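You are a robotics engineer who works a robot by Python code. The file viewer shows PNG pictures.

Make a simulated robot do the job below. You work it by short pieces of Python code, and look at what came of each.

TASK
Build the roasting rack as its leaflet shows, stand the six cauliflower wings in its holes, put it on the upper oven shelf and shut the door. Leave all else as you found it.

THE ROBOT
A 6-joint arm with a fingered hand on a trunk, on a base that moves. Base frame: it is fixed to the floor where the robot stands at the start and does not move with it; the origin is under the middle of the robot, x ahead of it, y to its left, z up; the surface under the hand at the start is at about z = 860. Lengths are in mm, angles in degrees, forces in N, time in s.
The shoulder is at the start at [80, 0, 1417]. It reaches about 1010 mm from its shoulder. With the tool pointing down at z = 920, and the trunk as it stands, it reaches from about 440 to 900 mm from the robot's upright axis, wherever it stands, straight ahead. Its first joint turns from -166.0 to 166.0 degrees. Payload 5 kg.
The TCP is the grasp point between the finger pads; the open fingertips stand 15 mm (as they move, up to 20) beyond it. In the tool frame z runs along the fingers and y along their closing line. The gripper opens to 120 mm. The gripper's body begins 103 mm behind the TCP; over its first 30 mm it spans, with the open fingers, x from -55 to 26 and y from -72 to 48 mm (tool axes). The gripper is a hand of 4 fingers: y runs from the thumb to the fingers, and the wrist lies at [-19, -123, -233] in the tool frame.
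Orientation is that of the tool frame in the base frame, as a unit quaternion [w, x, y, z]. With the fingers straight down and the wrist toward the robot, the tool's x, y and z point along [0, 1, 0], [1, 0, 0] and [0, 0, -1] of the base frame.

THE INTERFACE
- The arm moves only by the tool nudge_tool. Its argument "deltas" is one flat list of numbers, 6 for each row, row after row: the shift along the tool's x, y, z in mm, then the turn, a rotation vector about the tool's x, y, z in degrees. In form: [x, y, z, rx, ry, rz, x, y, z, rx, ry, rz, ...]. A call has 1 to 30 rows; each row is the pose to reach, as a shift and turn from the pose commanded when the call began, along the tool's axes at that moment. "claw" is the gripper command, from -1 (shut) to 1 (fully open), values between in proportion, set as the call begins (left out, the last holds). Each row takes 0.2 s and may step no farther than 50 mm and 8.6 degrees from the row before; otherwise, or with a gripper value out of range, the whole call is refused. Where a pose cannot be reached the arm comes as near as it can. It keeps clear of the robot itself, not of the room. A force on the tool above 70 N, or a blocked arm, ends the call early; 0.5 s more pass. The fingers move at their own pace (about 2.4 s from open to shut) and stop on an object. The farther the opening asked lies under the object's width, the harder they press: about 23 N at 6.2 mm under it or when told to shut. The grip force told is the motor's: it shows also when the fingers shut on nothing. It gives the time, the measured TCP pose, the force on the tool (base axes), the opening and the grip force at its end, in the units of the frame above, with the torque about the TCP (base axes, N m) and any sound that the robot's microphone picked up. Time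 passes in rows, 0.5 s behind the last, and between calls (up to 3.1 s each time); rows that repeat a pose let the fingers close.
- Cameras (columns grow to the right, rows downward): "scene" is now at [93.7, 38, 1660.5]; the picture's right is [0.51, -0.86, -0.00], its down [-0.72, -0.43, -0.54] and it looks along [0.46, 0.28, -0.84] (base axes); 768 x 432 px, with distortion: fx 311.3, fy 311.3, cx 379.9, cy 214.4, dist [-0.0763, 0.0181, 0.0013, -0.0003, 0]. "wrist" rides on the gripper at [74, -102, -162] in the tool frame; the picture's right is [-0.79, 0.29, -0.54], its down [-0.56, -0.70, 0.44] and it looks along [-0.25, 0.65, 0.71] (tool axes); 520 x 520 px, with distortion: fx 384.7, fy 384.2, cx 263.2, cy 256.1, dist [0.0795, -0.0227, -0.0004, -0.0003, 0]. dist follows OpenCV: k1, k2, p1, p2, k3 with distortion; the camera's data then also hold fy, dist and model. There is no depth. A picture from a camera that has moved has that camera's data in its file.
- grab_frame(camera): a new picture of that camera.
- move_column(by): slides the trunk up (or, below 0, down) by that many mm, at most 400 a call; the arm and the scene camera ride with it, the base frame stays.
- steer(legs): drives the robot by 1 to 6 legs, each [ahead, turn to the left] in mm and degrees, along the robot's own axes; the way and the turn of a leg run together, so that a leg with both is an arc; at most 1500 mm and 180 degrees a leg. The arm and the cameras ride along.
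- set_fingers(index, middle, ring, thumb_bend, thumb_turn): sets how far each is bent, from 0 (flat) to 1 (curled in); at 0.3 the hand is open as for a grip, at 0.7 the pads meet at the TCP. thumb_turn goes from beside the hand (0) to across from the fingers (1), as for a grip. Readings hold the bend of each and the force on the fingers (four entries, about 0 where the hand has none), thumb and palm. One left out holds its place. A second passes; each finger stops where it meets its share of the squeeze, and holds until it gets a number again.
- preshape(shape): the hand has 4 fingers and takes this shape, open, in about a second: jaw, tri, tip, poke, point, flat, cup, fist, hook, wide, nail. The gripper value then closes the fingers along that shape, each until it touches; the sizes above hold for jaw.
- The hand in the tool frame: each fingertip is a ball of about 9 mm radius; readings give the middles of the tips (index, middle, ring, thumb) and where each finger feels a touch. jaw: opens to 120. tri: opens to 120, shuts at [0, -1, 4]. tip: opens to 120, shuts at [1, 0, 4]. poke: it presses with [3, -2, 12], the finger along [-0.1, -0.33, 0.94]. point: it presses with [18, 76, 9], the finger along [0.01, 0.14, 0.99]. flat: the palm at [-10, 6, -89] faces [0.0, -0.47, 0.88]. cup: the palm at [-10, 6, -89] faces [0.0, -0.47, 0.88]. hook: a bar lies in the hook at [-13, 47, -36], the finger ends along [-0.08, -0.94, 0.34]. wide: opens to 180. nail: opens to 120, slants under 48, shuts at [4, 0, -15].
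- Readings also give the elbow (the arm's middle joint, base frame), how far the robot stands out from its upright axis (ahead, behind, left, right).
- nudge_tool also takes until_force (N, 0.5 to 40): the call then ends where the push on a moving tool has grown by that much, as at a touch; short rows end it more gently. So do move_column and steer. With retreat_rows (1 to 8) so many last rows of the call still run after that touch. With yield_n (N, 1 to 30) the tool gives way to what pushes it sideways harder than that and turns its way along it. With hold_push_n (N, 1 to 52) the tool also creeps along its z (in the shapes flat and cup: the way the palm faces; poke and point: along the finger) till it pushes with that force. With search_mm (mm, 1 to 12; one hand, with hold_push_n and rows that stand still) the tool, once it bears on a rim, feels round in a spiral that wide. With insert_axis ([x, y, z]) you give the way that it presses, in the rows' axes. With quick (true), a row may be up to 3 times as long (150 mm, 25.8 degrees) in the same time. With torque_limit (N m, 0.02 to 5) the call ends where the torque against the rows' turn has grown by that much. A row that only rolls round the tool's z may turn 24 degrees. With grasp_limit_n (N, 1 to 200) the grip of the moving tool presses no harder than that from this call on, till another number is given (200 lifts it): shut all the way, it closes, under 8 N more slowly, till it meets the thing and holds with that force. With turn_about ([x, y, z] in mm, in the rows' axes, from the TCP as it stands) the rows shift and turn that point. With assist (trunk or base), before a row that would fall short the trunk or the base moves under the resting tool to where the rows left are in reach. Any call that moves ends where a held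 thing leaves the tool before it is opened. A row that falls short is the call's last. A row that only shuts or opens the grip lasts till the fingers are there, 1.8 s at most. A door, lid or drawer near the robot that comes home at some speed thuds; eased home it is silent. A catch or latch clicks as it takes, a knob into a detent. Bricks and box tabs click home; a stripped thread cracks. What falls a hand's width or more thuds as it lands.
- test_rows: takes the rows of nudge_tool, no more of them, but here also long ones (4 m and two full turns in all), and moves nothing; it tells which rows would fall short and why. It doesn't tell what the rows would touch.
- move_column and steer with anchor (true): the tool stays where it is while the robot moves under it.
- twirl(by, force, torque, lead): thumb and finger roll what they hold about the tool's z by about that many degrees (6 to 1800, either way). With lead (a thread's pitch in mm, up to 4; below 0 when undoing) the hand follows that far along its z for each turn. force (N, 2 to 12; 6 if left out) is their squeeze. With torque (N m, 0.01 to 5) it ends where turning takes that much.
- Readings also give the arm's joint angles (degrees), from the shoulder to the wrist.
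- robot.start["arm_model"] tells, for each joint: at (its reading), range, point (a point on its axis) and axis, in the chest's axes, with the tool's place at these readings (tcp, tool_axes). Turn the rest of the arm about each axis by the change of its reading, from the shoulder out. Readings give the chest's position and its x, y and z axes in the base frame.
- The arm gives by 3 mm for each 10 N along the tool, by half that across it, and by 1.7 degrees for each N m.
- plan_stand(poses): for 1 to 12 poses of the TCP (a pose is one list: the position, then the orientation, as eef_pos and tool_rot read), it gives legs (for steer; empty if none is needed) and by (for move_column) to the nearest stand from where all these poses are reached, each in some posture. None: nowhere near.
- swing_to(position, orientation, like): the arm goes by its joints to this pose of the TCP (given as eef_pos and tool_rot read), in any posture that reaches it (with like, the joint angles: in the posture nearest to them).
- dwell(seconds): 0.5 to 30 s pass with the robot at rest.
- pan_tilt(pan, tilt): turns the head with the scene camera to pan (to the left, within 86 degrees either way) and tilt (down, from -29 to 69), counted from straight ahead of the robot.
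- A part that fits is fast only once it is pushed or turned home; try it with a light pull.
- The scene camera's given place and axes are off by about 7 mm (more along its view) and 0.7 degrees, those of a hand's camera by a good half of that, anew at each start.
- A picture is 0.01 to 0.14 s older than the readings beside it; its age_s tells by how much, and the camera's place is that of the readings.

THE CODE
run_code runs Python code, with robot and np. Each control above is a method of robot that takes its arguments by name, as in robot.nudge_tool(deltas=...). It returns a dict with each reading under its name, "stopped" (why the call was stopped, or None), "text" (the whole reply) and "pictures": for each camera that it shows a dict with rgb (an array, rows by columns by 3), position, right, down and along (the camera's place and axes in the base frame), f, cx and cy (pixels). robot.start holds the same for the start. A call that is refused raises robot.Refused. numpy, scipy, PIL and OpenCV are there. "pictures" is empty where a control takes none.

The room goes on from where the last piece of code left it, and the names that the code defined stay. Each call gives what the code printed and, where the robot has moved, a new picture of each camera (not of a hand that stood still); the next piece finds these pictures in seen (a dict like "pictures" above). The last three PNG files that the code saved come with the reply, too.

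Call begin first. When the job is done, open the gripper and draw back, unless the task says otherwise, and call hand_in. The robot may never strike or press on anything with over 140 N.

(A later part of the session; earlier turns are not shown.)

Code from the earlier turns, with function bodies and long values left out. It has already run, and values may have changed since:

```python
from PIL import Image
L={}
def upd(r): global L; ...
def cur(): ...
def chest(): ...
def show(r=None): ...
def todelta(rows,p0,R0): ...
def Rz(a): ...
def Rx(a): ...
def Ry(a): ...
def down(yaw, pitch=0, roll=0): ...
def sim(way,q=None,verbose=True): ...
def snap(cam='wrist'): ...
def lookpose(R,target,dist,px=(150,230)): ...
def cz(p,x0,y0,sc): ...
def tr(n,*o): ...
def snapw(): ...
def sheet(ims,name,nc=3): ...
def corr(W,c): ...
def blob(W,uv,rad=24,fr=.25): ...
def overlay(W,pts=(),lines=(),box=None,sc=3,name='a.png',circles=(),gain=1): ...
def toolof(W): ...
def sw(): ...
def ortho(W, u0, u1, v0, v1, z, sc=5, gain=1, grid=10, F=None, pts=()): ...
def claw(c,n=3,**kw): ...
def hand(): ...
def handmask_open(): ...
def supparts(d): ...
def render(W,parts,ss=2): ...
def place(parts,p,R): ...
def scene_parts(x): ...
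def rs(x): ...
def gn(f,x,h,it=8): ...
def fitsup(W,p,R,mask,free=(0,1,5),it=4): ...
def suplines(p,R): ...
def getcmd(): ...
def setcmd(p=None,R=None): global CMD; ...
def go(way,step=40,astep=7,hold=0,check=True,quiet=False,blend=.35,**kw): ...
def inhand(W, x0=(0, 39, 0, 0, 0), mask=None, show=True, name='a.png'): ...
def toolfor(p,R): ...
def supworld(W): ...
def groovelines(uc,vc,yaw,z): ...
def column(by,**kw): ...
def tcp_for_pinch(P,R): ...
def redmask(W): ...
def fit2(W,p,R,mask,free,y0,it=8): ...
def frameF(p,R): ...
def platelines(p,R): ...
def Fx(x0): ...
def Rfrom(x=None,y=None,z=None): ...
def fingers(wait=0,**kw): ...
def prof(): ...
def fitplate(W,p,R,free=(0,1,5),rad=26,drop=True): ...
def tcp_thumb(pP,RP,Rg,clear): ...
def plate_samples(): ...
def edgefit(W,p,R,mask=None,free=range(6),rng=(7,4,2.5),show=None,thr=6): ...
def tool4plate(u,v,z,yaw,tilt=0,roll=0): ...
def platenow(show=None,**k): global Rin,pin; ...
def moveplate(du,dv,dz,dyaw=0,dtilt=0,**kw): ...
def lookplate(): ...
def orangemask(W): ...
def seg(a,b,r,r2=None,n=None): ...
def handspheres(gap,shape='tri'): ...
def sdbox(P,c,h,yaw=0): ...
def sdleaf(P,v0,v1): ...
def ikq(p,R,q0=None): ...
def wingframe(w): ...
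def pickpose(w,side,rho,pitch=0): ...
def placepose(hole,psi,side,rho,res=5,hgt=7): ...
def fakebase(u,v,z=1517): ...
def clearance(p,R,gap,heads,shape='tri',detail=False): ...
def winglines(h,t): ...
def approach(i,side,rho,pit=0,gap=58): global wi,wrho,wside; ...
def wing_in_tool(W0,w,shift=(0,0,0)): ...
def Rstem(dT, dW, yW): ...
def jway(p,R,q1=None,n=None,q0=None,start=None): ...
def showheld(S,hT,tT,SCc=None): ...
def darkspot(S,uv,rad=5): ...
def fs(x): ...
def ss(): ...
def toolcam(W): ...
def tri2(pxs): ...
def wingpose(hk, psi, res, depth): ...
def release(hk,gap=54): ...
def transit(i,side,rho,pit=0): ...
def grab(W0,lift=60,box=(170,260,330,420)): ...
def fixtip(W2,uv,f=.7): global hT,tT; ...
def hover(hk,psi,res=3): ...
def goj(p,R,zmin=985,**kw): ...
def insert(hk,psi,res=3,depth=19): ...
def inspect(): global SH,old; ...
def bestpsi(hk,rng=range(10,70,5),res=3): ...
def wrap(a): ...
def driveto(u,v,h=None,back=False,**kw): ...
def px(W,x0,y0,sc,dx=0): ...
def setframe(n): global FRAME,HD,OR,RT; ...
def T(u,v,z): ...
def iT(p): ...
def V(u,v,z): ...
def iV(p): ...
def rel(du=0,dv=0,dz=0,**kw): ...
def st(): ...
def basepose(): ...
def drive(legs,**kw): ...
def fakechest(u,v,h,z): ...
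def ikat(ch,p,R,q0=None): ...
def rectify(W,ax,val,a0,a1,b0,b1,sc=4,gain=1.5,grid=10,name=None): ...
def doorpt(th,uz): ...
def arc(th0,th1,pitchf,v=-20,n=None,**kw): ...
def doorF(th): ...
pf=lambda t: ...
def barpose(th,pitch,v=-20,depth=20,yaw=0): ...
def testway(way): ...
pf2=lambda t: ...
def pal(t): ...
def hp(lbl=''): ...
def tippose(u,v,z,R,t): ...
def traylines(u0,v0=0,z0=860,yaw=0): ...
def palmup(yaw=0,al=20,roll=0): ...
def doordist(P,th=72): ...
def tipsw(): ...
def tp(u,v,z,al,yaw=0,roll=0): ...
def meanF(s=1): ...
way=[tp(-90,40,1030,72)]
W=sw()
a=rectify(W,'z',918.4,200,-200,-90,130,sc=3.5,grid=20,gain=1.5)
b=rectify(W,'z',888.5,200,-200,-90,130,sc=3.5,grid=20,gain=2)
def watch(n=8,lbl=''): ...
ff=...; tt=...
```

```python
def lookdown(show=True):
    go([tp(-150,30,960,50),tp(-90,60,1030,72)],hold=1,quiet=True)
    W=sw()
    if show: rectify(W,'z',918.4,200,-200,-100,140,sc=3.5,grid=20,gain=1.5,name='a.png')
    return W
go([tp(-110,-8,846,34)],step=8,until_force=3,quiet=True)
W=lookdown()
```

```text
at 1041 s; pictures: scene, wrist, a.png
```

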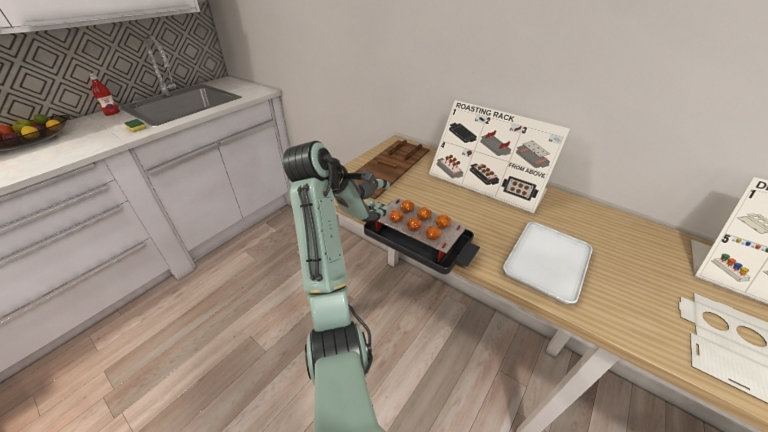

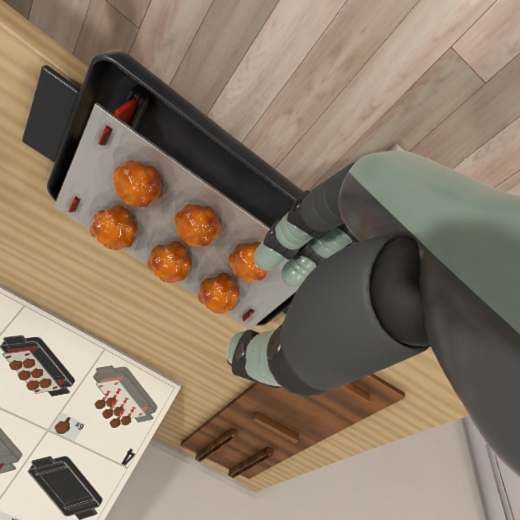

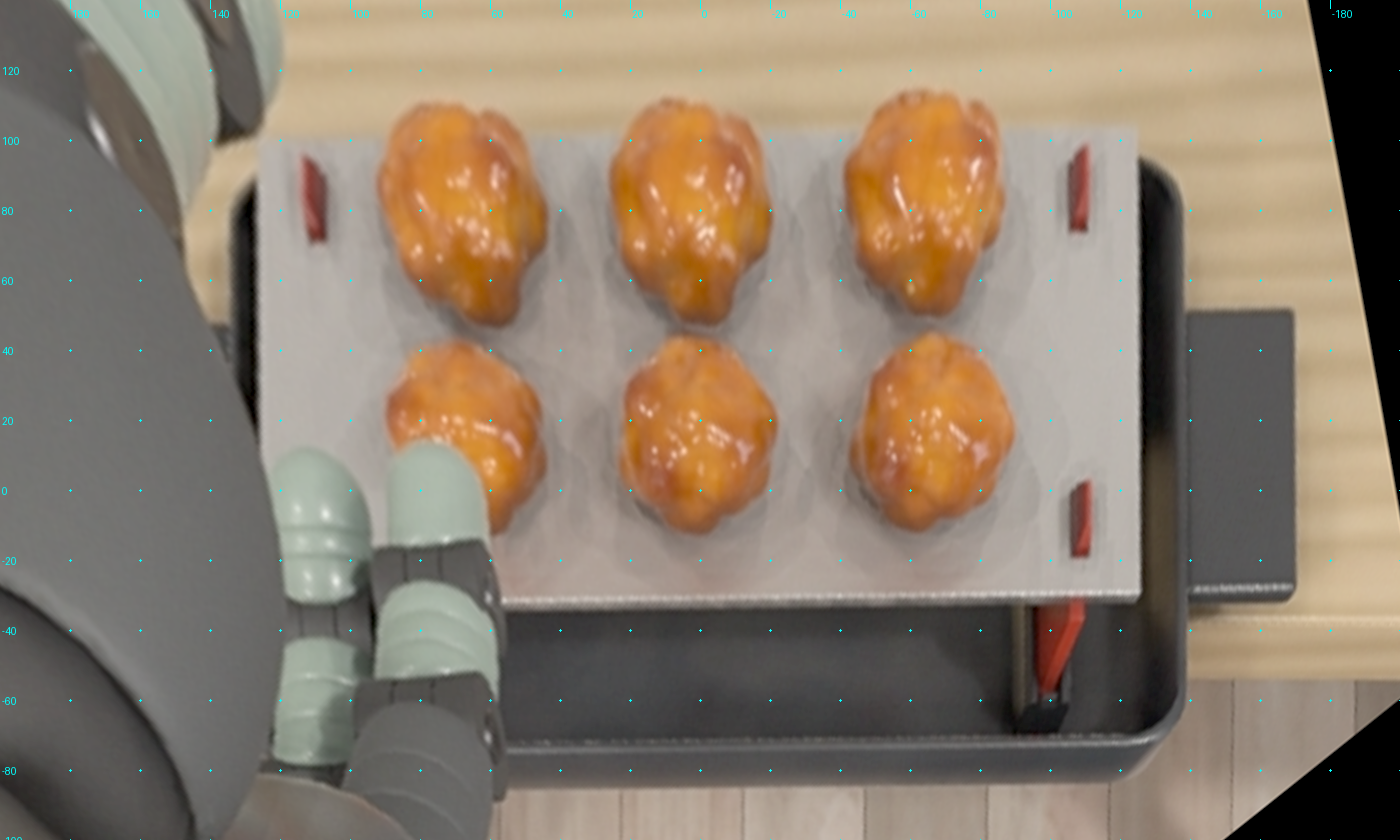

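```python
go([tp(-150,30,960,50),tp(-150,0,846,34)],quiet=True)
upd(robot.preshape(shape='jaw')); claw(95/60-1,8,grasp_limit_n=5); upd(robot.dwell(seconds=1.5)); hp(); setcmd()
FT=np.mean(L['fingertips'][:3],0); print(FT)
go([tp(-90,0,845,34)],quiet=True)
go([tp(-16,0,845,34)],step=5,until_force=2.5,hold=1); print(tipsw())
for z in (852,854,855.5):
    go([tp(-16,0,z,34)],step=2,quiet=True,blend=0); ff,tt=watch(6,z); print(tipsw()[:,2])
    if ff[:,:3].sum(1).mean()>5: break
print(ff[:,:3].T, tt[:,0].T, L.get('touch'))
```

```text
bend [0.38, 0.38, 0.38, 0.38, 0.99] ff [0.1, 0.0, 0.1, 0.0, 0.1, 0.1] xfn [[8, 88, 59], [-14, 89, 58], [-36, 87, 54], [0, -13, 112]] touch 
[-13.7  56.5   2.9]
t 1052.1 uvz [-44.  -15.3 892.3] y [0.468, 0.0, -0.883] z [0.883, -0.001, 0.468] F [ 0.1  0.7 -0.2] T [0.0, 0.03, 0.01] gap 97.5 grip 0.0 q [-10.0, 18.0, 0.0, 80.0, -71.0, -50.0, -108.0] stop None 
[[-13.6 -23.8 845.5]
 [-13.6  -1.5 844.2]
 [-17.5  20.6 841.7]
 [-67.6 -15.1 945.6]]
852 F [ 0.   0.1 -0.2] ff mean [0.2 0.1 0.  0.1 0.1] sd [0.1 0.  0.  0.  0. ] tip sd [[0.0, 0.0, 0.0], [0.0, 0.0, 0.0], [0.0, 0.0, 0.0], [0.0, 0.0, 0.0]] bend [0.38, 0.38, 0.38, 0.38, 0.99]
[851.9 852.  849.5 953.4]
854 F [ 0.3 -0.1 -3.7] ff mean [2.1 2.  0.  0.  0. ] sd [0.4 0.3 0.  0.  0. ] tip sd [[0.2, 0.5, 0.2], [0.6, 0.1, 0.3], [0.0, 0.0, 0.0], [0.0, 0.0, 0.0]] bend [0.38, 0.38, 0.38, 0.37, 0.99]
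[852.6 852.6 850.2 954.4]
855.5 F [-0.8  0.3 -6.9] ff mean [3.4 3.6 0.  0.  0. ] sd [0.2 0.2 0.  0.  0. ] tip sd [[0.3, 0.7, 0.4], [0.5, 0.3, 0.4], [0.0, 0.0, 0.0], [0.0, 0.0, 0.0]] bend [0.38, 0.38, 0.38, 0.37, 0.99]
[852.7 852.9 850.2 954.7]
[[3.1 3.1 3.5 3.3 3.3 3.8]
 [3.3 3.6 3.4 3.8 4.  3.6]
 [0.  0.1 0.  0.  0.  0.1]] [[ 7.6  8.1  8.4  8.4  8.4  7.9]
 [57.3 57.6 56.  56.  56.  56.9]
 [ 5.1  4.   4.9  4.9  4.9  4.6]] [[8.2, 50.2, 7.9], [-15.3, 49.6, 8.0], None, None]
at 1063 s; pictures: scene, wrist
```

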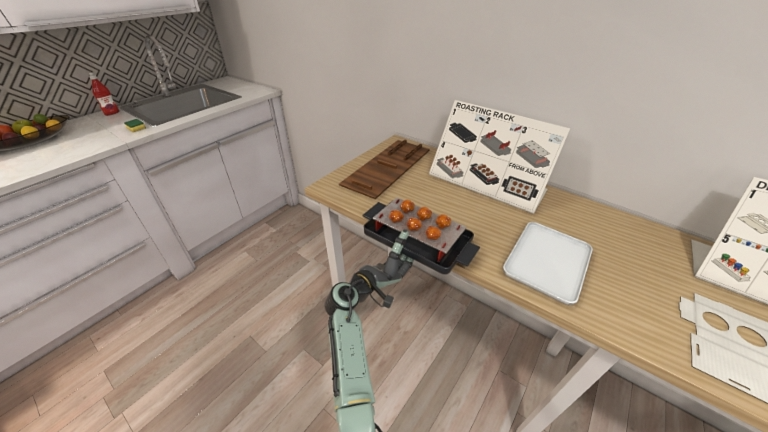

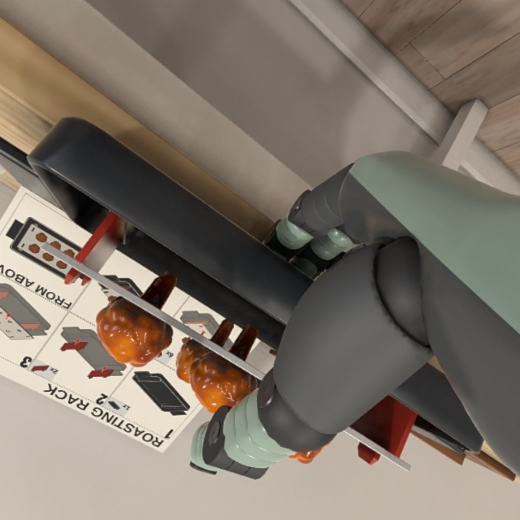

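```python
go([tp(-16,0,855.5,34,roll=3.3)],step=2,astep=1,quiet=True,blend=0)
for z in (858,860.5):
    go([tp(-16,0,z,34,roll=3.3)],step=1.5,quiet=True,blend=0); ff,tt=watch(4,z)
Wp0=sw()
for u in (-21,-27,-33):
    go([tp(u,0,860.5,34,roll=3.3)],step=2,quiet=True,blend=0); ff,tt=watch(3,u)
Wp1=sw()
sheet([overlay(V_,sc=1.5,name=None,gain=1.5) for V_ in (Wp0,Wp1)],'a.png',2)
```

```text
858 F [ 0.6  0.8 -8.7] ff mean [2.5 5.5 0.8 0.  0. ] sd [0.2 0.5 0.1 0.  0. ] tip sd [[0.2, 0.6, 0.1], [0.2, 0.2, 0.2], [0.0, 0.2, 0.2], [0.0, 0.0, 0.0]] bend [0.38, 0.38, 0.38, 0.37, 0.99]
860.5 F [ -0.1   1.5 -11.7] ff mean [3.  7.4 1.1 0.  0. ] sd [0.3 0.3 0.1 0.1 0. ] tip sd [[0.5, 0.3, 0.1], [0.4, 0.2, 0.5], [0.0, 0.0, 0.0], [0.0, 0.0, 0.0]] bend [0.38, 0.38, 0.38, 0.37, 0.99]
-21 F [  1.4  -0.3 -11.5] ff mean [2.6 7.9 0.9 0.  0. ] sd [0.3 0.5 0.3 0.  0. ] tip sd [[0.5, 0.0, 0.2], [0.0, 0.0, 0.0], [0.3, 0.2, 0.6], [0.0, 0.0, 0.0]] bend [0.39, 0.38, 0.38, 0.37, 0.99]
-27 F [  0.9   0.2 -11.4] ff mean [2.5 8.5 0.5 0.1 0.1] sd [0.2 0.  0.2 0.  0. ] tip sd [[0.0, 0.3, 0.0], [0.0, 0.0, 0.0], [0.7, 0.2, 0.5], [0.0, 0.0, 0.0]] bend [0.38, 0.38, 0.38, 0.37, 0.99]
-33 F [  1.8   0.2 -11.6] ff mean [2.1 8.5 0.9 0.  0. ] sd [0.  0.3 0.4 0.  0. ] tip sd [[0.6, 0.8, 0.3], [0.3, 0.7, 0.5], [0.1, 0.0, 0.1], [0.0, 0.0, 0.0]] bend [0.38, 0.38, 0.38, 0.37, 0.99]
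at 1078 s; pictures: scene, wrist, a.png
```

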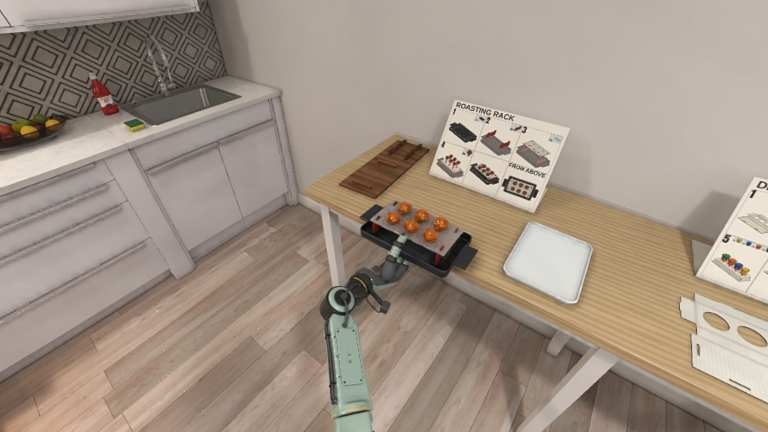

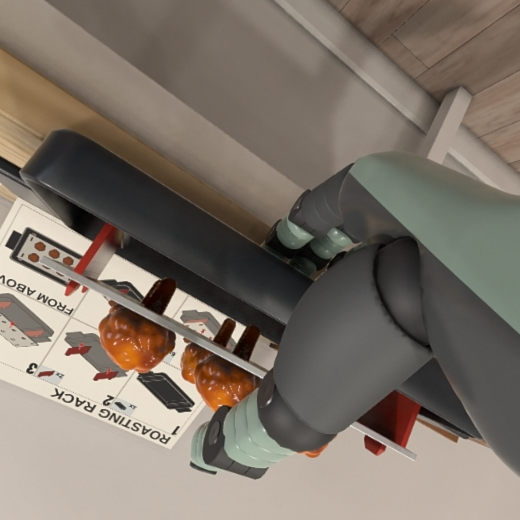

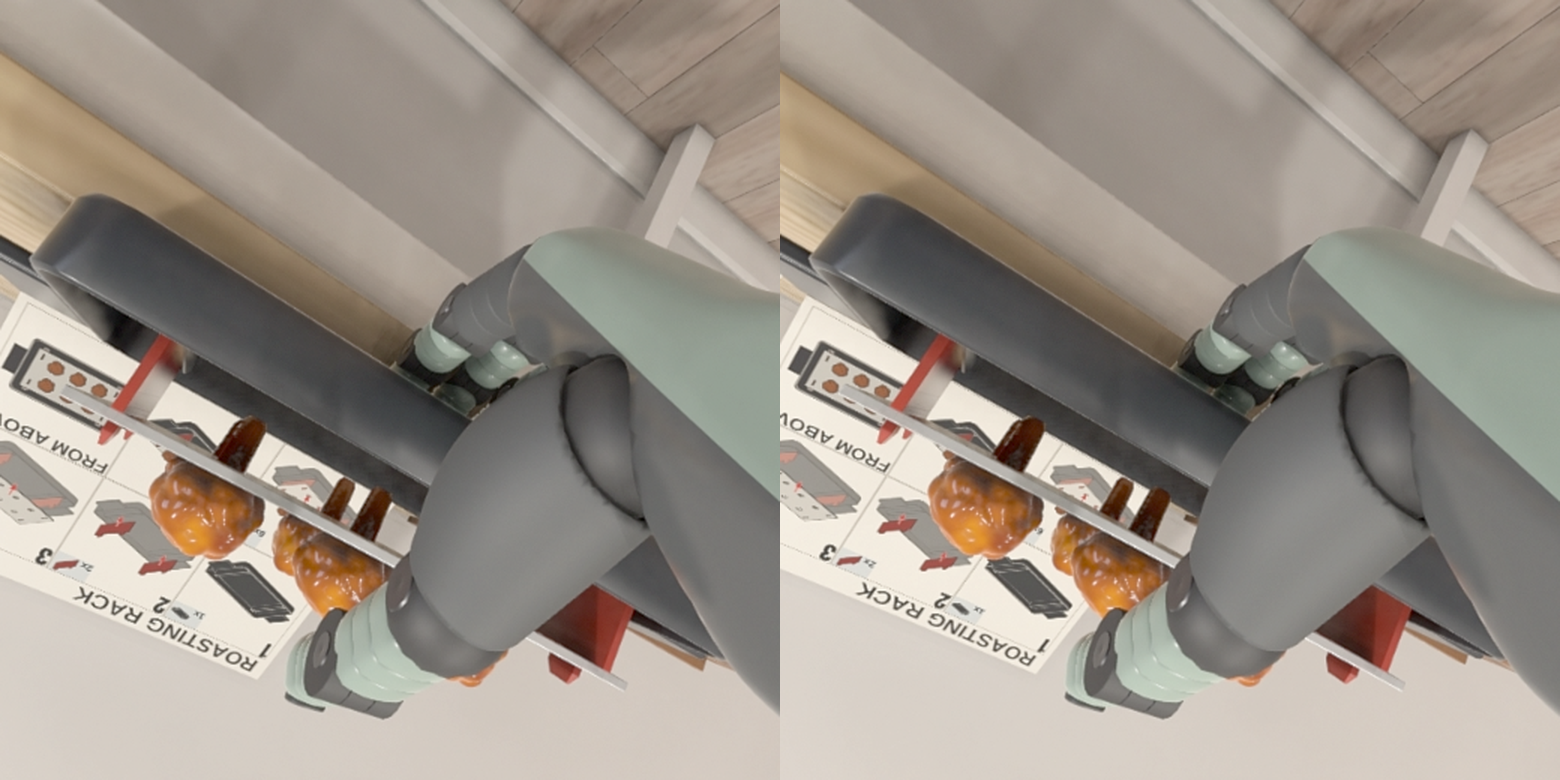

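```python
for z in (856,853,846):
    go([tp(-33,0,z,34,roll=3.3)],step=1.5,quiet=True,blend=0); F,Tq=meanF(.5); print(z,F)
go([tp(-40,-9,843,26,roll=1.5)],step=5,astep=2,until_force=2.5,quiet=True)
claw(114/60-1,5); upd(robot.dwell(seconds=1)); hp(); 
FT=np.mean(L['fingertips'][:3],0); print(FT, tipsw())
go([tp(-22,-9,844,26,roll=1.5)],step=4,until_force=2,hold=1); print(tipsw())
W=sw(); overlay(W,lines=traylines(-75)+[[T(0,-140,860),T(0,140,860)]],sc=2.2,gain=1.7);
```

```text
856 [ 1.5 -1.  -9.2]
853 [ 1.9 -0.1 -4.7]
846 [-0.2 -0.1 -0.3]
 bend [0.32, 0.32, 0.32, 0.34, 0.98] ff [0.0, 0.1, 0.1, 0.0, 0.0, 0.1] xfn [[8, 98, 54], [-14, 97, 54], [-36, 94, 50], [0, -21, 115]] touch 
[-13.8  66.2   3. ] [[ -32.   -31.2  835.3]
 [ -32.4   -8.9  836.5]
 [ -37.    12.6  834.5]
 [-111.5  -25.7  942.9]]
t 1088.0 uvz [-62.5 -24.  895.2] y [0.581, 0.023, -0.813] z [0.814, -0.018, 0.581] F [ 0.4 -0.  -0.2] T [-0.01, 0.01, 0.0] gap 111.8 grip 0.1 q [-11.0, 16.0, 0.0, 78.0, -85.0, -49.0, -94.0] stop None 
[[-19.7 -30.8 843.4]
 [-20.2  -8.5 844.6]
 [-24.8  13.  842.6]
 [-99.3 -25.3 951. ]]
at 1088 s; pictures: scene, wrist, a.png
```

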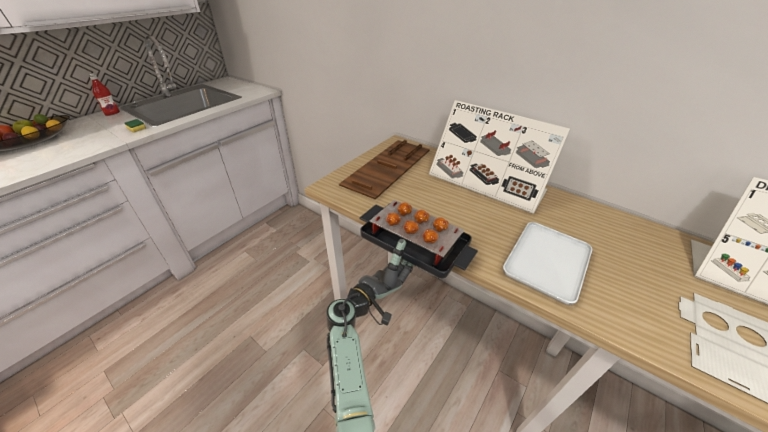

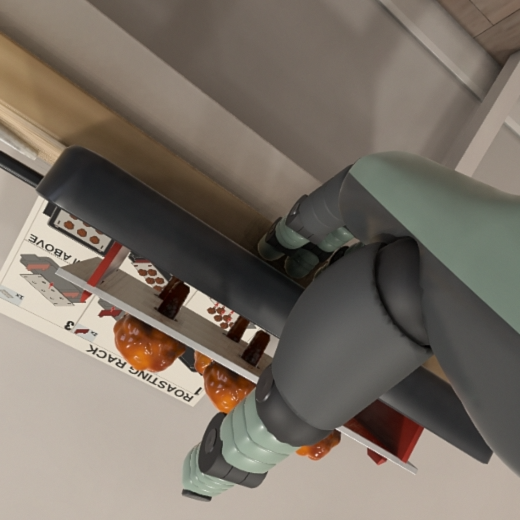

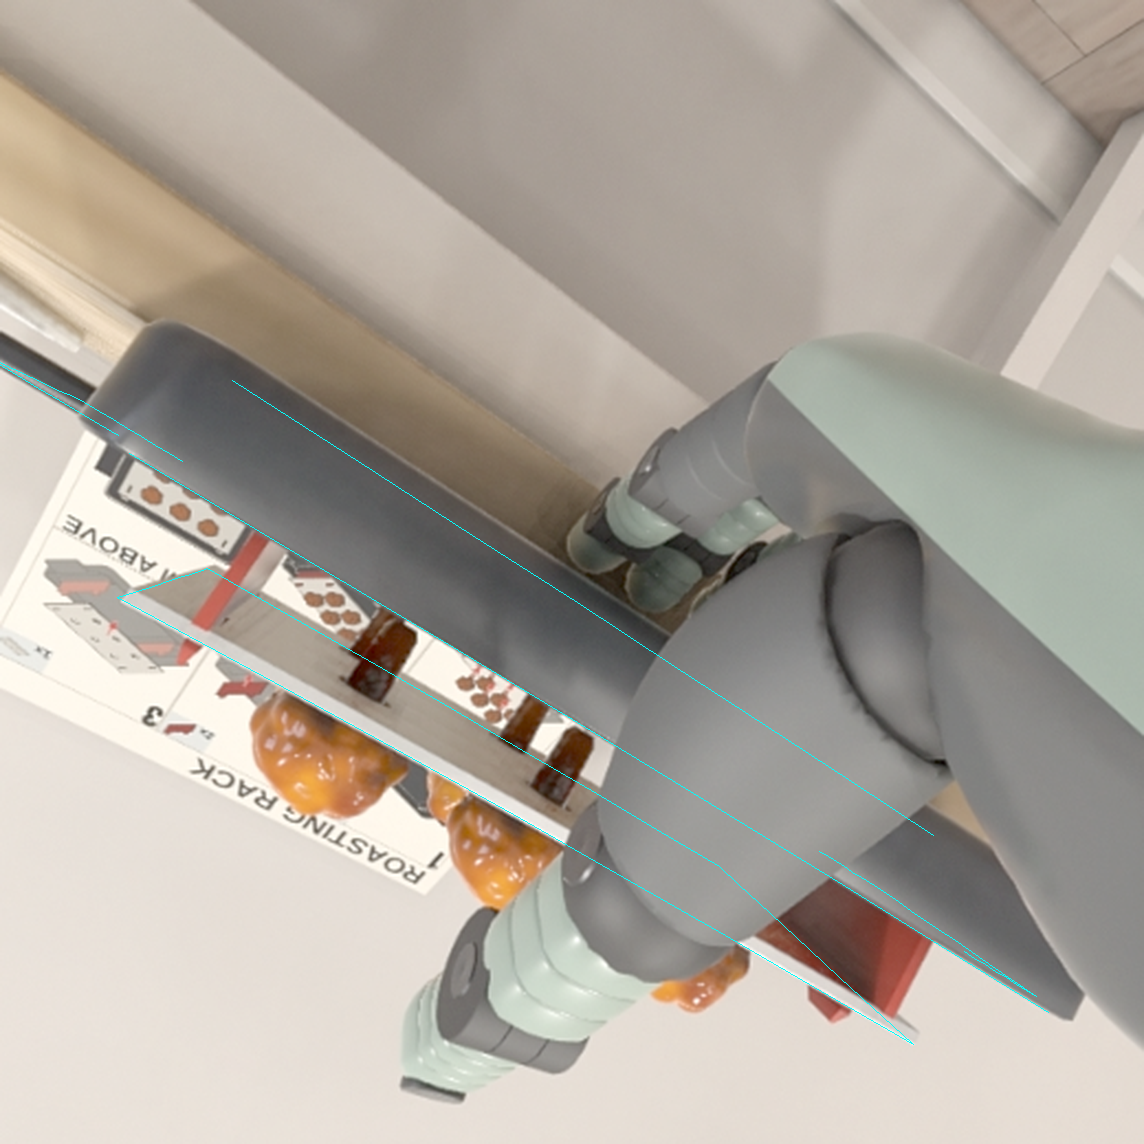

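```python
AL=21; RO=2.0
go([tp(-22,-9,844,AL,roll=RO)],astep=2,quiet=True)
go([tp(-8,-9,844,AL,roll=RO)],step=1.5,until_force=1.5); print(tipsw()); hp()
utouch=iT(cur()[0]+cur()[1]@FT)[0]; print('touch at',utouch)
U0=min(utouch-2.5,-13.5)
go([tp(U0,-9,844,AL,roll=RO)],step=2,quiet=True,hold=1,blend=0)
for z in (851,853,854.5):
    go([tp(U0,-9,z,AL,roll=RO)],step=2,quiet=True,blend=0); ff,tt=watch(2,z)
print(tipsw())
```

```text
t 1091.3 uvz [-57.1 -24.2 890. ] y [0.65, 0.026, -0.76] z [0.76, -0.021, 0.649] F [-0.1  0.3  1. ] T [0.03, 0.03, 0.01] gap 112.4 grip 0.0 q [-10.0, 17.0, 0.0, 71.0, -96.0, -48.0, -83.0] stop stopped in row 9: the force on the tool changed by as much as was asked; the commanded pose now lies on the row's line, as far along as the tool got {'touch': [[12.4, 73.6, 10.7], None, None, None], 'stopped in row 9': "the force on the tool changed by as much as was asked; the commanded pose now lies on the row's line, as far along as the tool got"}
[[-10.  -30.8 842.1]
 [-10.5  -8.5 843.3]
 [-14.9  13.  841. ]
 [-98.6 -25.7 942.4]]
 bend [0.32, 0.32, 0.32, 0.34, 0.98] ff [0.4, 0.1, 0.0, 0.0, 0.1, 0.0] xfn [[8, 98, 54], [-14, 97, 54], [-36, 94, 50], [0, -21, 115]] touch [[12, 107, 56], None, None, None]
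touch at -11.819674605631034
851 F [-0.   0.3 -2.3] ff mean [1.  0.8 0.  0.  0. ] sd [0.9 0.3 0.  0.  0. ] tip sd [[0.1, 1.0, 0.1], [0.4, 0.4, 0.6], [0.0, 0.0, 0.0], [0.0, 0.0, 0.0]] bend [0.31, 0.32, 0.32, 0.34, 0.98]
853 F [ 0.4  0.1 -2.8] ff mean [1.2 2.1 0.  0.  0. ] sd [0.2 0.1 0.  0.  0. ] tip sd [[0.0, 0.2, 0.4], [0.2, 0.1, 0.5], [0.0, 0.0, 0.0], [0.0, 0.0, 0.0]] bend [0.31, 0.32, 0.32, 0.34, 0.97]
854.5 F [ 0.3 -0.6 -5.7] ff mean [1.9 4.  0.  0.  0. ] sd [0.2 0.  0.  0.  0. ] tip sd [[0.0, 0.0, 0.0], [0.0, 0.0, 0.0], [0.0, 0.0, 0.0], [0.0, 0.0, 0.0]] bend [0.31, 0.32, 0.32, 0.34, 0.97]
[[ -12.4  -30.3  853.4]
 [ -11.7   -8.3  853.4]
 [ -17.2   13.3  851.5]
 [-101.6  -25.3  952.3]]
at 1097 s; pictures: scene, wrist
```

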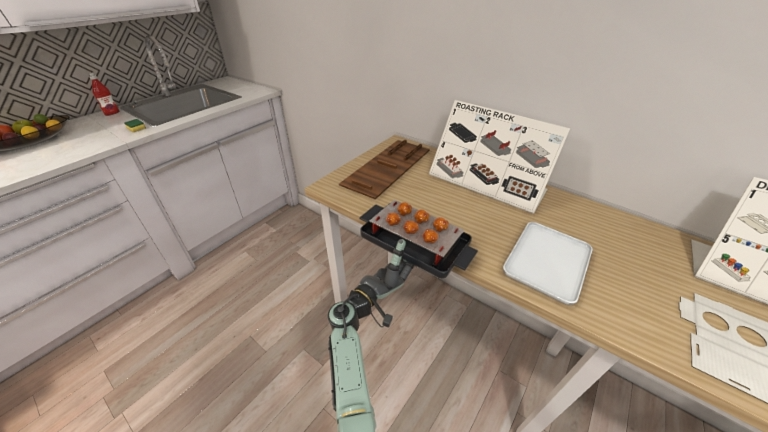

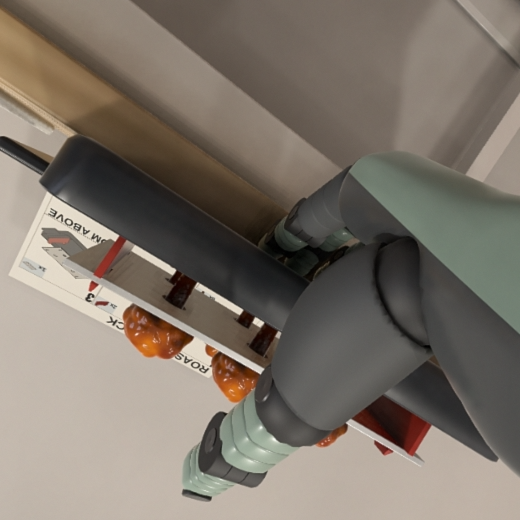

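```python
z0=tipsw()[1,2]
for g in (106,96,80):
    claw(g/60-1,5,grasp_limit_n=5); hp(g); print(tipsw()[:,[0,2]].tolist(), iV(L['ft_force']), L['finger_gap'])
    if tipsw()[:3,2].max()>z0+4: break
```

```text
106 bend [0.31, 0.31, 0.34, 0.34, 0.98] ff [3.2, 2.2, 1.0, 0.0, 0.0, 0.0] xfn [[8, 98, 55], [-13, 97, 53], [-36, 92, 51], [0, -11, 113]] touch [[8, 94, 61], [-14, 95, 61], [-35, 90, 58], None]
[[-12.215733505434939, 853.4513713995514], [-12.905732969970419, 852.6476072986688], [-18.6792984674699, 853.1728619243181], [-93.14952963795018, 946.819675054884]] [ 1.  -0.5 -7.7] 112.3
96 bend [0.31, 0.31, 0.34, 0.34, 0.98] ff [3.2, 2.1, 1.0, 0.0, 0.0, 0.0] xfn [[8, 98, 55], [-13, 97, 53], [-36, 92, 51], [0, -11, 113]] touch [[8, 94, 61], [-14, 95, 60], [-36, 91, 58], None]
[[-12.215733505434939, 853.4513713995514], [-12.905732969970419, 852.6476072986688], [-18.6792984674699, 853.1728619243181], [-93.14952963795018, 946.819675054884]] [-0.8 -1.1 -5.5] 112.2
80 bend [0.31, 0.31, 0.34, 0.34, 0.98] ff [3.1, 2.0, 0.9, 0.0, 0.0, 0.1] xfn [[8, 98, 55], [-13, 97, 53], [-36, 92, 51], [0, -11, 113]] touch [[8, 94, 61], [-14, 94, 60], [-36, 90, 59], None]
[[-12.215733505434939, 853.4513713995514], [-12.905732969970419, 852.6476072986688], [-18.6792984674699, 853.1728619243181], [-92.78181203909934, 947.012425571733]] [ 0.6 -0.8 -6.2] 112.2
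at 1116 s; pictures: scene, wrist
```

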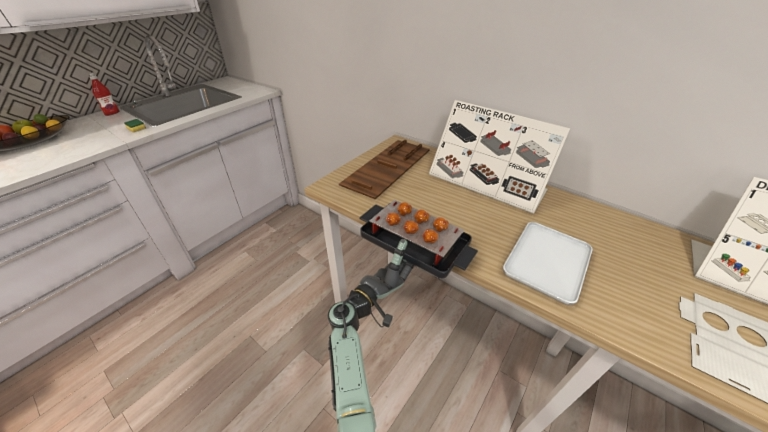

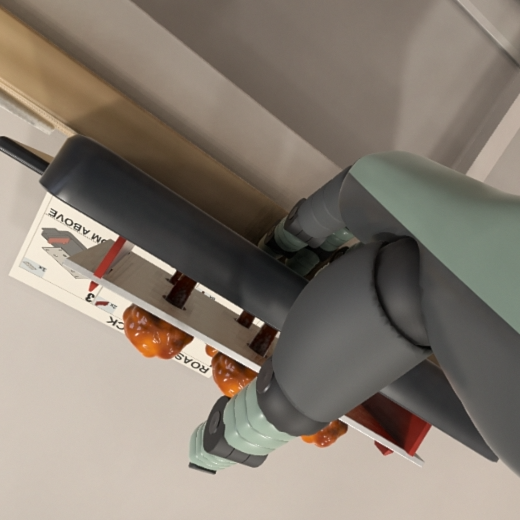

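```python
fingers(wait=0,thumb_bend=.55,thumb_turn=1); hp('t.55')
ff,tt=watch(6,'t.55'); print(tipsw()); print(ff[:,:3].T)
```

```text
t.55 bend [0.31, 0.31, 0.33, 0.4, 1.0] ff [1.4, 2.4, 1.8, 0.1, 0.0, 0.0] xfn [[8, 97, 53], [-13, 97, 53], [-36, 92, 51], [-2, -1, 106]] touch [[8, 95, 61], [-14, 95, 60], [-36, 91, 58], None]
t.55 F [-0.9 -0.3 -5.6] ff mean [1.9 2.1 1.6 0.1 0. ] sd [0.2 0.1 0.1 0.  0. ] tip sd [[0.4, 0.6, 0.3], [0.3, 0.1, 0.4], [0.0, 0.0, 0.0], [0.2, 0.8, 0.0]] bend [0.31, 0.31, 0.34, 0.41, 1.0]
[[-12.9 -30.1 853.7]
 [-13.2  -8.5 852.7]
 [-19.1  14.1 853.2]
 [-82.  -24.2 933.4]]
[[1.7 1.7 2.  2.  2.  2.1]
 [2.  2.2 2.2 2.2 2.  2.1]
 [1.7 1.7 1.5 1.5 1.7 1.6]]
at 1122 s; pictures: scene, wrist
```

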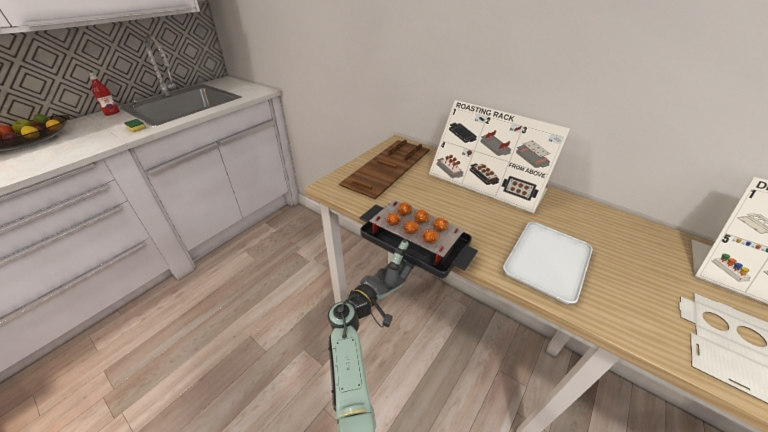

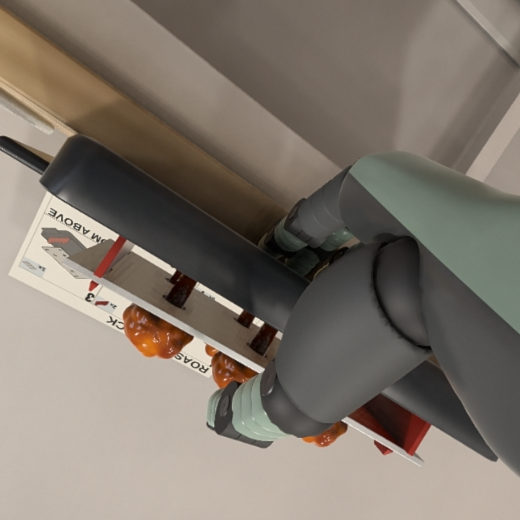

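```python
for b in (.64,.7):
    fingers(wait=1.5,thumb_bend=b,thumb_turn=1); hp(b); ff,tt=watch(3,b); print(tipsw()[3])
W=sw(); overlay(W,box=(150,200,380,430),sc=4,gain=1.5);
```

```text
0.64 bend [0.32, 0.31, 0.33, 0.45, 1.0] ff [1.0, 2.0, 2.3, 0.0, 0.1, 0.0] xfn [[8, 98, 53], [-14, 98, 53], [-36, 92, 51], [1, 21, 94]] touch [[8, 94, 61], [-14, 95, 60], [-36, 91, 58], None]
0.64 F [-0.1  0.2 -4.9] ff mean [1.1 2.1 1.7 0.  0. ] sd [0. 0. 0. 0. 0.] tip sd [[0.0, 0.0, 0.0], [0.3, 0.3, 0.1], [0.0, 0.0, 0.0], [0.5, 0.4, 0.5]] bend [0.32, 0.31, 0.34, 0.45, 1.0]
[-69.8 -25.3 918.8]
0.7 bend [0.32, 0.31, 0.34, 0.71, 1.0] ff [0.8, 2.0, 1.7, 0.0, 0.0, 0.1] xfn [[9, 97, 53], [-14, 98, 53], [-36, 92, 51], [0, 33, 84]] touch [[7, 95, 60], [-13, 95, 60], [-36, 92, 59], None]
0.7 F [-0.4 -0.1 -4.4] ff mean [0.8 2.1 1.7 0.  0. ] sd [0.1 0.  0.3 0.  0. ] tip sd [[0.7, 0.4, 0.2], [0.0, 0.0, 0.0], [0.0, 0.0, 0.0], [0.0, 0.0, 0.0]] bend [0.31, 0.31, 0.33, 0.71, 1.0]
[-62.1 -24.1 905. ]
at 1131 s; pictures: scene, wrist, a.png
```

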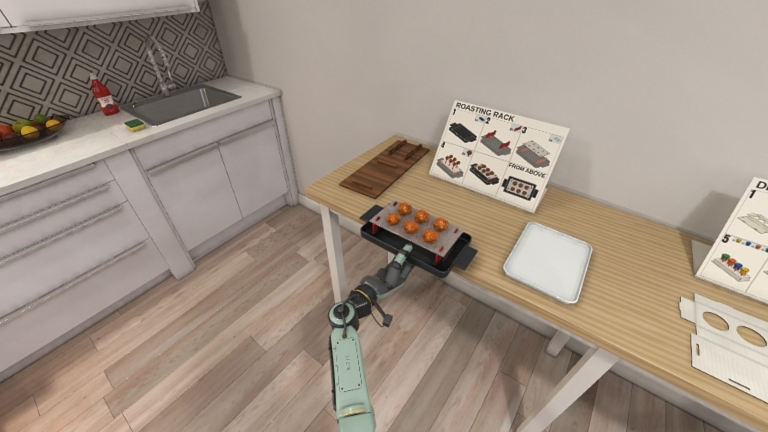

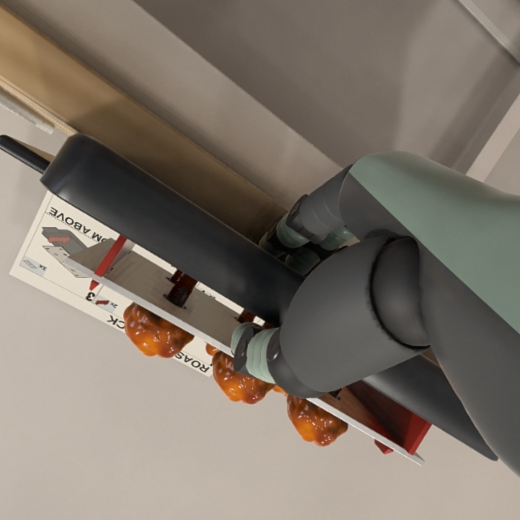

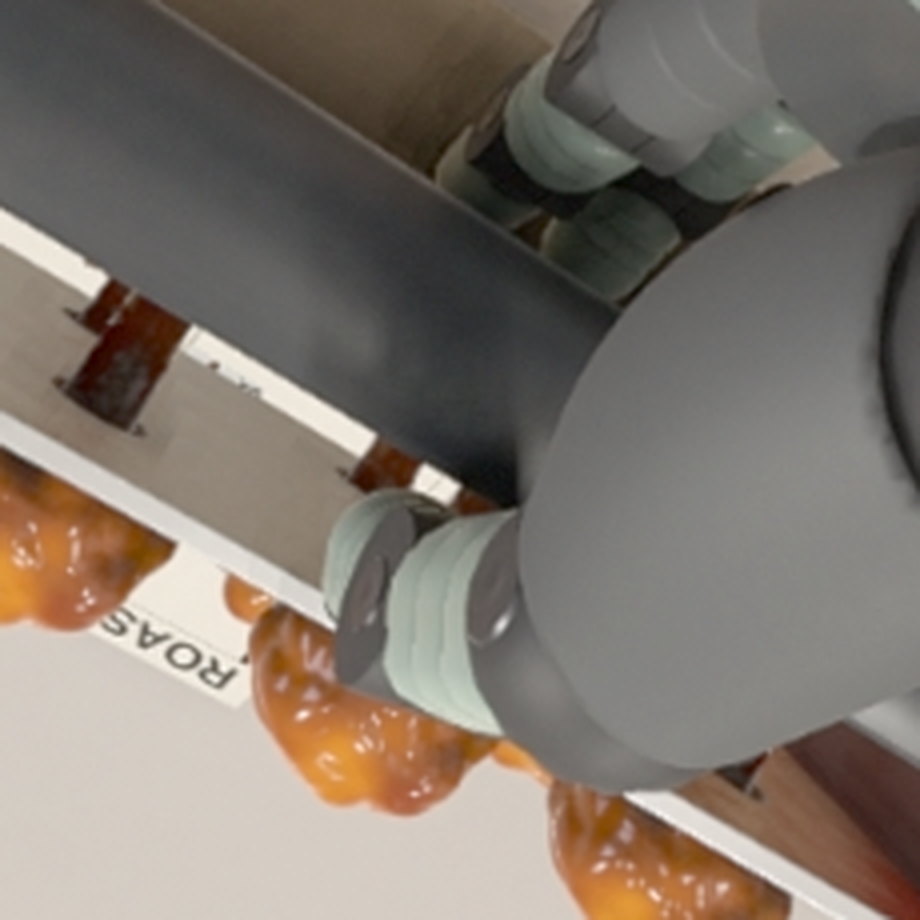

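```python
upd(robot.nudge_tool(deltas=[0]*12,grasp_limit_n=200)); hp('lim'); ff,tt=watch(2,'lim')
for b in (.73,.76):
    fingers(wait=1.5,thumb_bend=b,thumb_turn=1); hp(b); ff,tt=watch(4,b); print(tipsw())
    if ff[:,4].mean()>2: break
```

```text
lim bend [0.31, 0.31, 0.33, 0.71, 1.0] ff [1.0, 2.0, 1.6, 0.0, 0.0, 0.0] xfn [[7, 98, 53], [-14, 98, 53], [-36, 93, 51], [0, 31, 87]] touch [[8, 94, 61], [-13, 95, 61], [-36, 91, 58], None]
lim F [-0.4  0.3 -4.2] ff mean [1.2 2.1 1.1 0.  0. ] sd [0. 0. 0. 0. 0.] tip sd [[0.0, 0.0, 0.0], [0.0, 0.0, 0.0], [0.0, 0.0, 0.0], [0.0, 0.0, 0.0]] bend [0.31, 0.31, 0.33, 0.7, 1.0]
0.73 bend [0.31, 0.31, 0.33, 0.75, 1.0] ff [1.0, 2.0, 1.3, 0.1, 0.1, 0.0] xfn [[7, 98, 53], [-14, 98, 53], [-36, 93, 51], [1, 35, 82]] touch [[8, 94, 60], [-15, 96, 60], [-36, 90, 57], None]
0.73 F [-0.2 -0.1 -4.3] ff mean [1.1 2.2 1.2 0.  0. ] sd [0.1 0.1 0.2 0.  0. ] tip sd [[0.0, 0.0, 0.0], [0.0, 0.0, 0.0], [0.0, 0.0, 0.0], [0.0, 0.0, 0.0]] bend [0.32, 0.31, 0.33, 0.75, 1.0]
[[-12.4 -29.6 852.4]
 [-12.2  -8.  852.6]
 [-17.2  14.3 853.1]
 [-60.8 -24.6 902. ]]
0.76 bend [0.31, 0.3, 0.32, 0.78, 1.0] ff [1.8, 3.1, 2.4, 0.0, 4.8, 0.1] xfn [[8, 98, 52], [-14, 99, 52], [-36, 93, 49], [3, 42, 72]] touch [[8, 95, 60], [-15, 96, 59], [-35, 92, 56], [3, 30, 61]]
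0.76 F [-0.9  1.6 -0.2] ff mean [2.  3.1 2.3 0.  4.8] sd [0.1 0.1 0.  0.  0. ] tip sd [[0.0, 0.0, 0.0], [0.0, 0.0, 0.0], [0.0, 0.0, 0.0], [0.0, 0.0, 0.0]] bend [0.31, 0.3, 0.32, 0.78, 1.0]
[[-14.1 -30.2 851.4]
 [-13.   -8.2 851.4]
 [-19.5  14.2 851.5]
 [-58.7 -25.9 889.7]]
at 1142 s; pictures: scene, wrist
```

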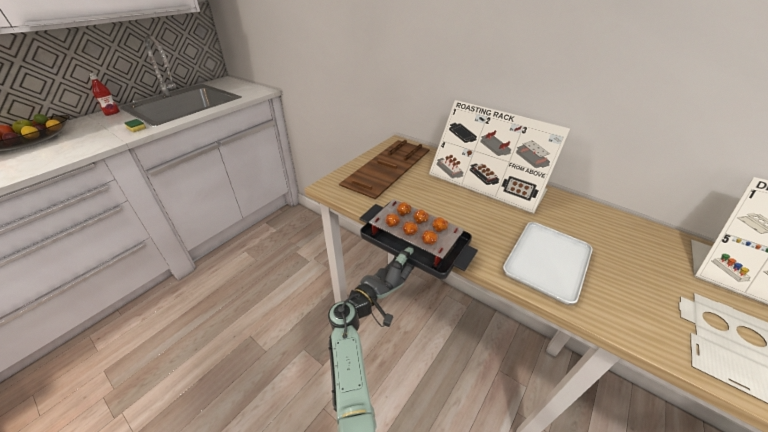

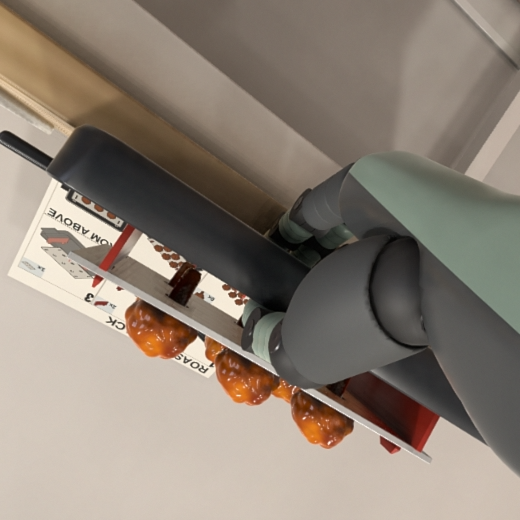

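```python
def gripinfo():
    p,R=cur();tc=L.get('touch') or [None]*4
    pts=[None if t is None else iT(p+R@np.array(t)) for t in tc]
    return [None if q is None else np.round(q,1).tolist() for q in pts]
for z in (857,859.5,862,864.5,867,870):
    go([tp(U0,-9,z,AL,roll=RO)],step=1.5,quiet=True,blend=0); ff,tt=watch(3,z); print('   ',gripinfo(),np.round(iV(L['wrist_torque']),2))
    if L['stopped'] or tt[:,:3,0].std(0).max()>1.5: break
W=sw()
```

```text
857 F [-1.4  1.  -5.6] ff mean [3.1 4.6 3.1 0.  5.3] sd [0.  0.  0.1 0.  0. ] tip sd [[0.0, 0.0, 0.0], [0.0, 0.0, 0.0], [0.0, 0.0, 0.0], [0.0, 0.0, 0.0]] bend [0.31, 0.3, 0.32, 0.77, 1.0]
    [[-12.4, -30.6, 861.9], [-12.2, -8.7, 860.1], [-17.3, 14.0, 861.0], [-73.4, -26.2, 888.7]] [-0.1  0.7  0.1]
859.5 F [-0.7  0.5 -7.1] ff mean [3.2 4.8 3.1 0.1 0.9] sd [0.2 0.3 0.3 0.  1. ] tip sd [[0.0, 0.8, 0.2], [0.2, 0.3, 0.3], [0.0, 0.6, 0.0], [0.8, 0.8, 1.2]] bend [0.31, 0.29, 0.32, 0.77, 1.0]
    [[-13.6, -31.2, 860.3], [-12.9, -8.3, 860.7], [-18.1, 13.2, 860.0], [-72.8, -27.1, 889.5]] [-0.2  0.7  0.1]
862 F [-1.5 -0.3 -6.4] ff mean [4.2 6.  4.2 0.  2.1] sd [0. 0. 0. 0. 0.] tip sd [[0.0, 0.0, 0.0], [0.0, 0.0, 0.0], [0.0, 0.0, 0.0], [0.0, 0.0, 0.0]] bend [0.3, 0.29, 0.31, 0.8, 1.0]
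    [[-12.4, -32.1, 860.5], [-11.0, -9.9, 862.0], [-15.8, 11.3, 861.7], [-72.6, -29.9, 891.0]] [-0.2  0.8 -0. ]
864.5 F [  0.3  -0.9 -14.3] ff mean [4.6 6.5 4.7 0.  1.8] sd [0.  0.1 0.  0.  0.1] tip sd [[0.0, 0.0, 0.0], [0.0, 0.0, 0.0], [0.0, 0.0, 0.0], [0.0, 0.0, 0.0]] bend [0.3, 0.29, 0.31, 0.8, 1.0]
    [[-12.0, -30.9, 861.1], [-11.8, -9.2, 860.2], [-16.7, 12.9, 861.2], [-72.3, -29.0, 891.3]] [-0.3  0.8 -0. ]
867 F [ -0.5   0.5 -14.4] ff mean [5.1 7.  4.9 0.  2.5] sd [0.  0.  0.1 0.  0. ] tip sd [[0.0, 0.0, 0.0], [0.0, 0.0, 0.0], [0.0, 0.0, 0.0], [0.0, 0.0, 0.0]] bend [0.3, 0.28, 0.3, 0.8, 1.0]
    [[-9.9, -29.9, 863.0], [-9.8, -7.8, 863.2], [-14.3, 13.9, 863.4], [-70.1, -27.8, 895.1]] [-0.3  0.9  0.1]
870 F [ -0.3   0.1 -15. ] ff mean [5.4 7.5 5.2 0.  3.2] sd [0. 0. 0. 0. 0.] tip sd [[0.0, 0.0, 0.0], [0.0, 0.0, 0.0], [0.0, 0.0, 0.0], [0.0, 0.0, 0.0]] bend [0.29, 0.28, 0.3, 0.8, 1.0]
    [[-10.8, -30.3, 866.0], [-9.6, -8.1, 865.8], [-14.9, 14.0, 866.6], [-70.2, -28.0, 898.4]] [-0.3  1.   0. ]
at 1155 s; pictures: scene, wrist
```

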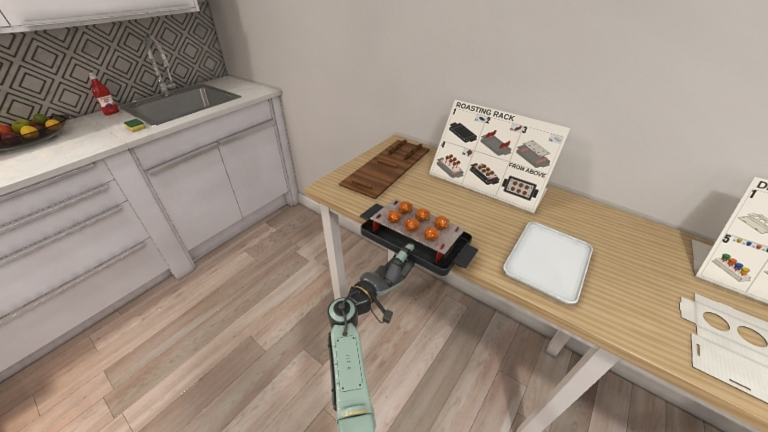

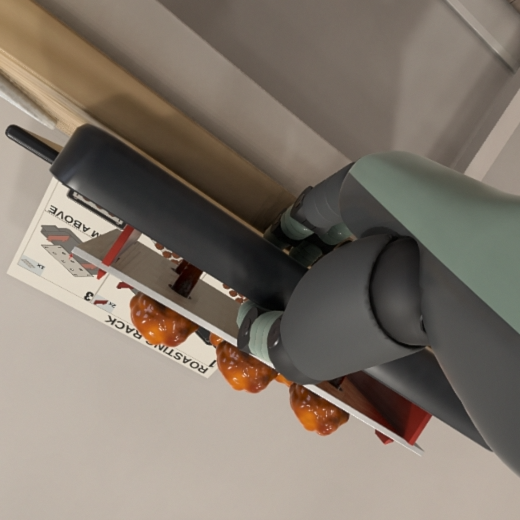

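```python
Z0=870
for al in (19,17,15,13,11):
    go([tp(U0,-9,Z0,al,roll=RO)],step=1.5,astep=.7,quiet=True,blend=0); ff,tt=watch(3,al); g=gripinfo(); print('   ',g,np.round(iV(L['wrist_torque']),2))
    AL=al
    if L['stopped'] or tt[:,:3,0].std(0).max()>1.5 or None in g: break
W=sw()
```

```text
19 F [ -0.5   0.1 -12.4] ff mean [5.4 9.1 5.5 0.  4.1] sd [1.2 2.6 1.3 0.  3. ] tip sd [[0.3, 1.0, 0.3], [0.4, 0.9, 0.4], [0.1, 1.0, 0.4], [5.3, 4.7, 0.6]] bend [0.29, 0.28, 0.3, 0.81, 1.0]
    [[-9.2, -30.1, 863.8], [-7.3, -8.9, 863.2], [-14.9, 13.6, 864.1], [-71.6, -28.3, 895.9]] [-0.4  1.1 -0.1]
17 F [-2.8 -0.1 -9.6] ff mean [ 6.5 13.5  7.4  0.   8.3] sd [0. 0. 0. 0. 0.] tip sd [[0.0, 0.0, 0.0], [0.0, 0.0, 0.0], [0.0, 0.0, 0.0], [0.0, 0.0, 0.0]] bend [0.28, 0.27, 0.29, 0.77, 1.0]
    [[-9.7, -28.6, 860.6], [-7.4, -8.2, 861.2], [-15.2, 14.5, 860.4], [-71.5, -25.8, 891.4]] [-0.5  1.4  0. ]
15 F [ -2.7  -0.4 -10.9] ff mean [ 7.3 13.6  7.7  0.   8.8] sd [0.  0.1 0.1 0.  0. ] tip sd [[0.0, 0.0, 0.0], [0.0, 0.0, 0.0], [0.0, 0.0, 0.0], [0.0, 0.0, 0.0]] bend [0.27, 0.27, 0.29, 0.77, 1.0]
    [[-11.3, -29.4, 859.1], [-8.4, -8.5, 857.8], [-15.3, 13.9, 858.7], [-73.1, -26.2, 887.5]] [-0.5  1.5 -0. ]
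13 F [ -2.8  -0.9 -11.3] ff mean [ 7.4 13.2  7.8  0.   8.5] sd [0.  0.  0.  0.  0.1] tip sd [[0.0, 0.0, 0.0], [0.0, 0.0, 0.0], [0.0, 0.0, 0.0], [0.0, 0.0, 0.0]] bend [0.27, 0.27, 0.29, 0.77, 1.0]
    [[-10.6, -29.7, 860.9], [-8.1, -9.3, 860.1], [-16.2, 14.1, 861.0], [-72.9, -26.1, 889.0]] [-0.5  1.5 -0.1]
11 F [ -3.8  -0.2 -10.3] ff mean [10.7 10.5  6.4  0.   7.1] sd [0. 0. 0. 0. 0.] tip sd [[0.0, 0.0, 0.0], [0.0, 0.0, 0.0], [0.0, 0.0, 0.0], [0.0, 0.0, 0.0]] bend [0.28, 0.27, 0.29, 0.76, 1.0]
    [[-7.9, -31.8, 860.2], [-9.1, -7.2, 861.5], [-15.7, 14.9, 862.7], [-73.9, -24.2, 893.4]] [-0.3  1.5 -0.1]
at 1168 s; pictures: scene, wrist
```

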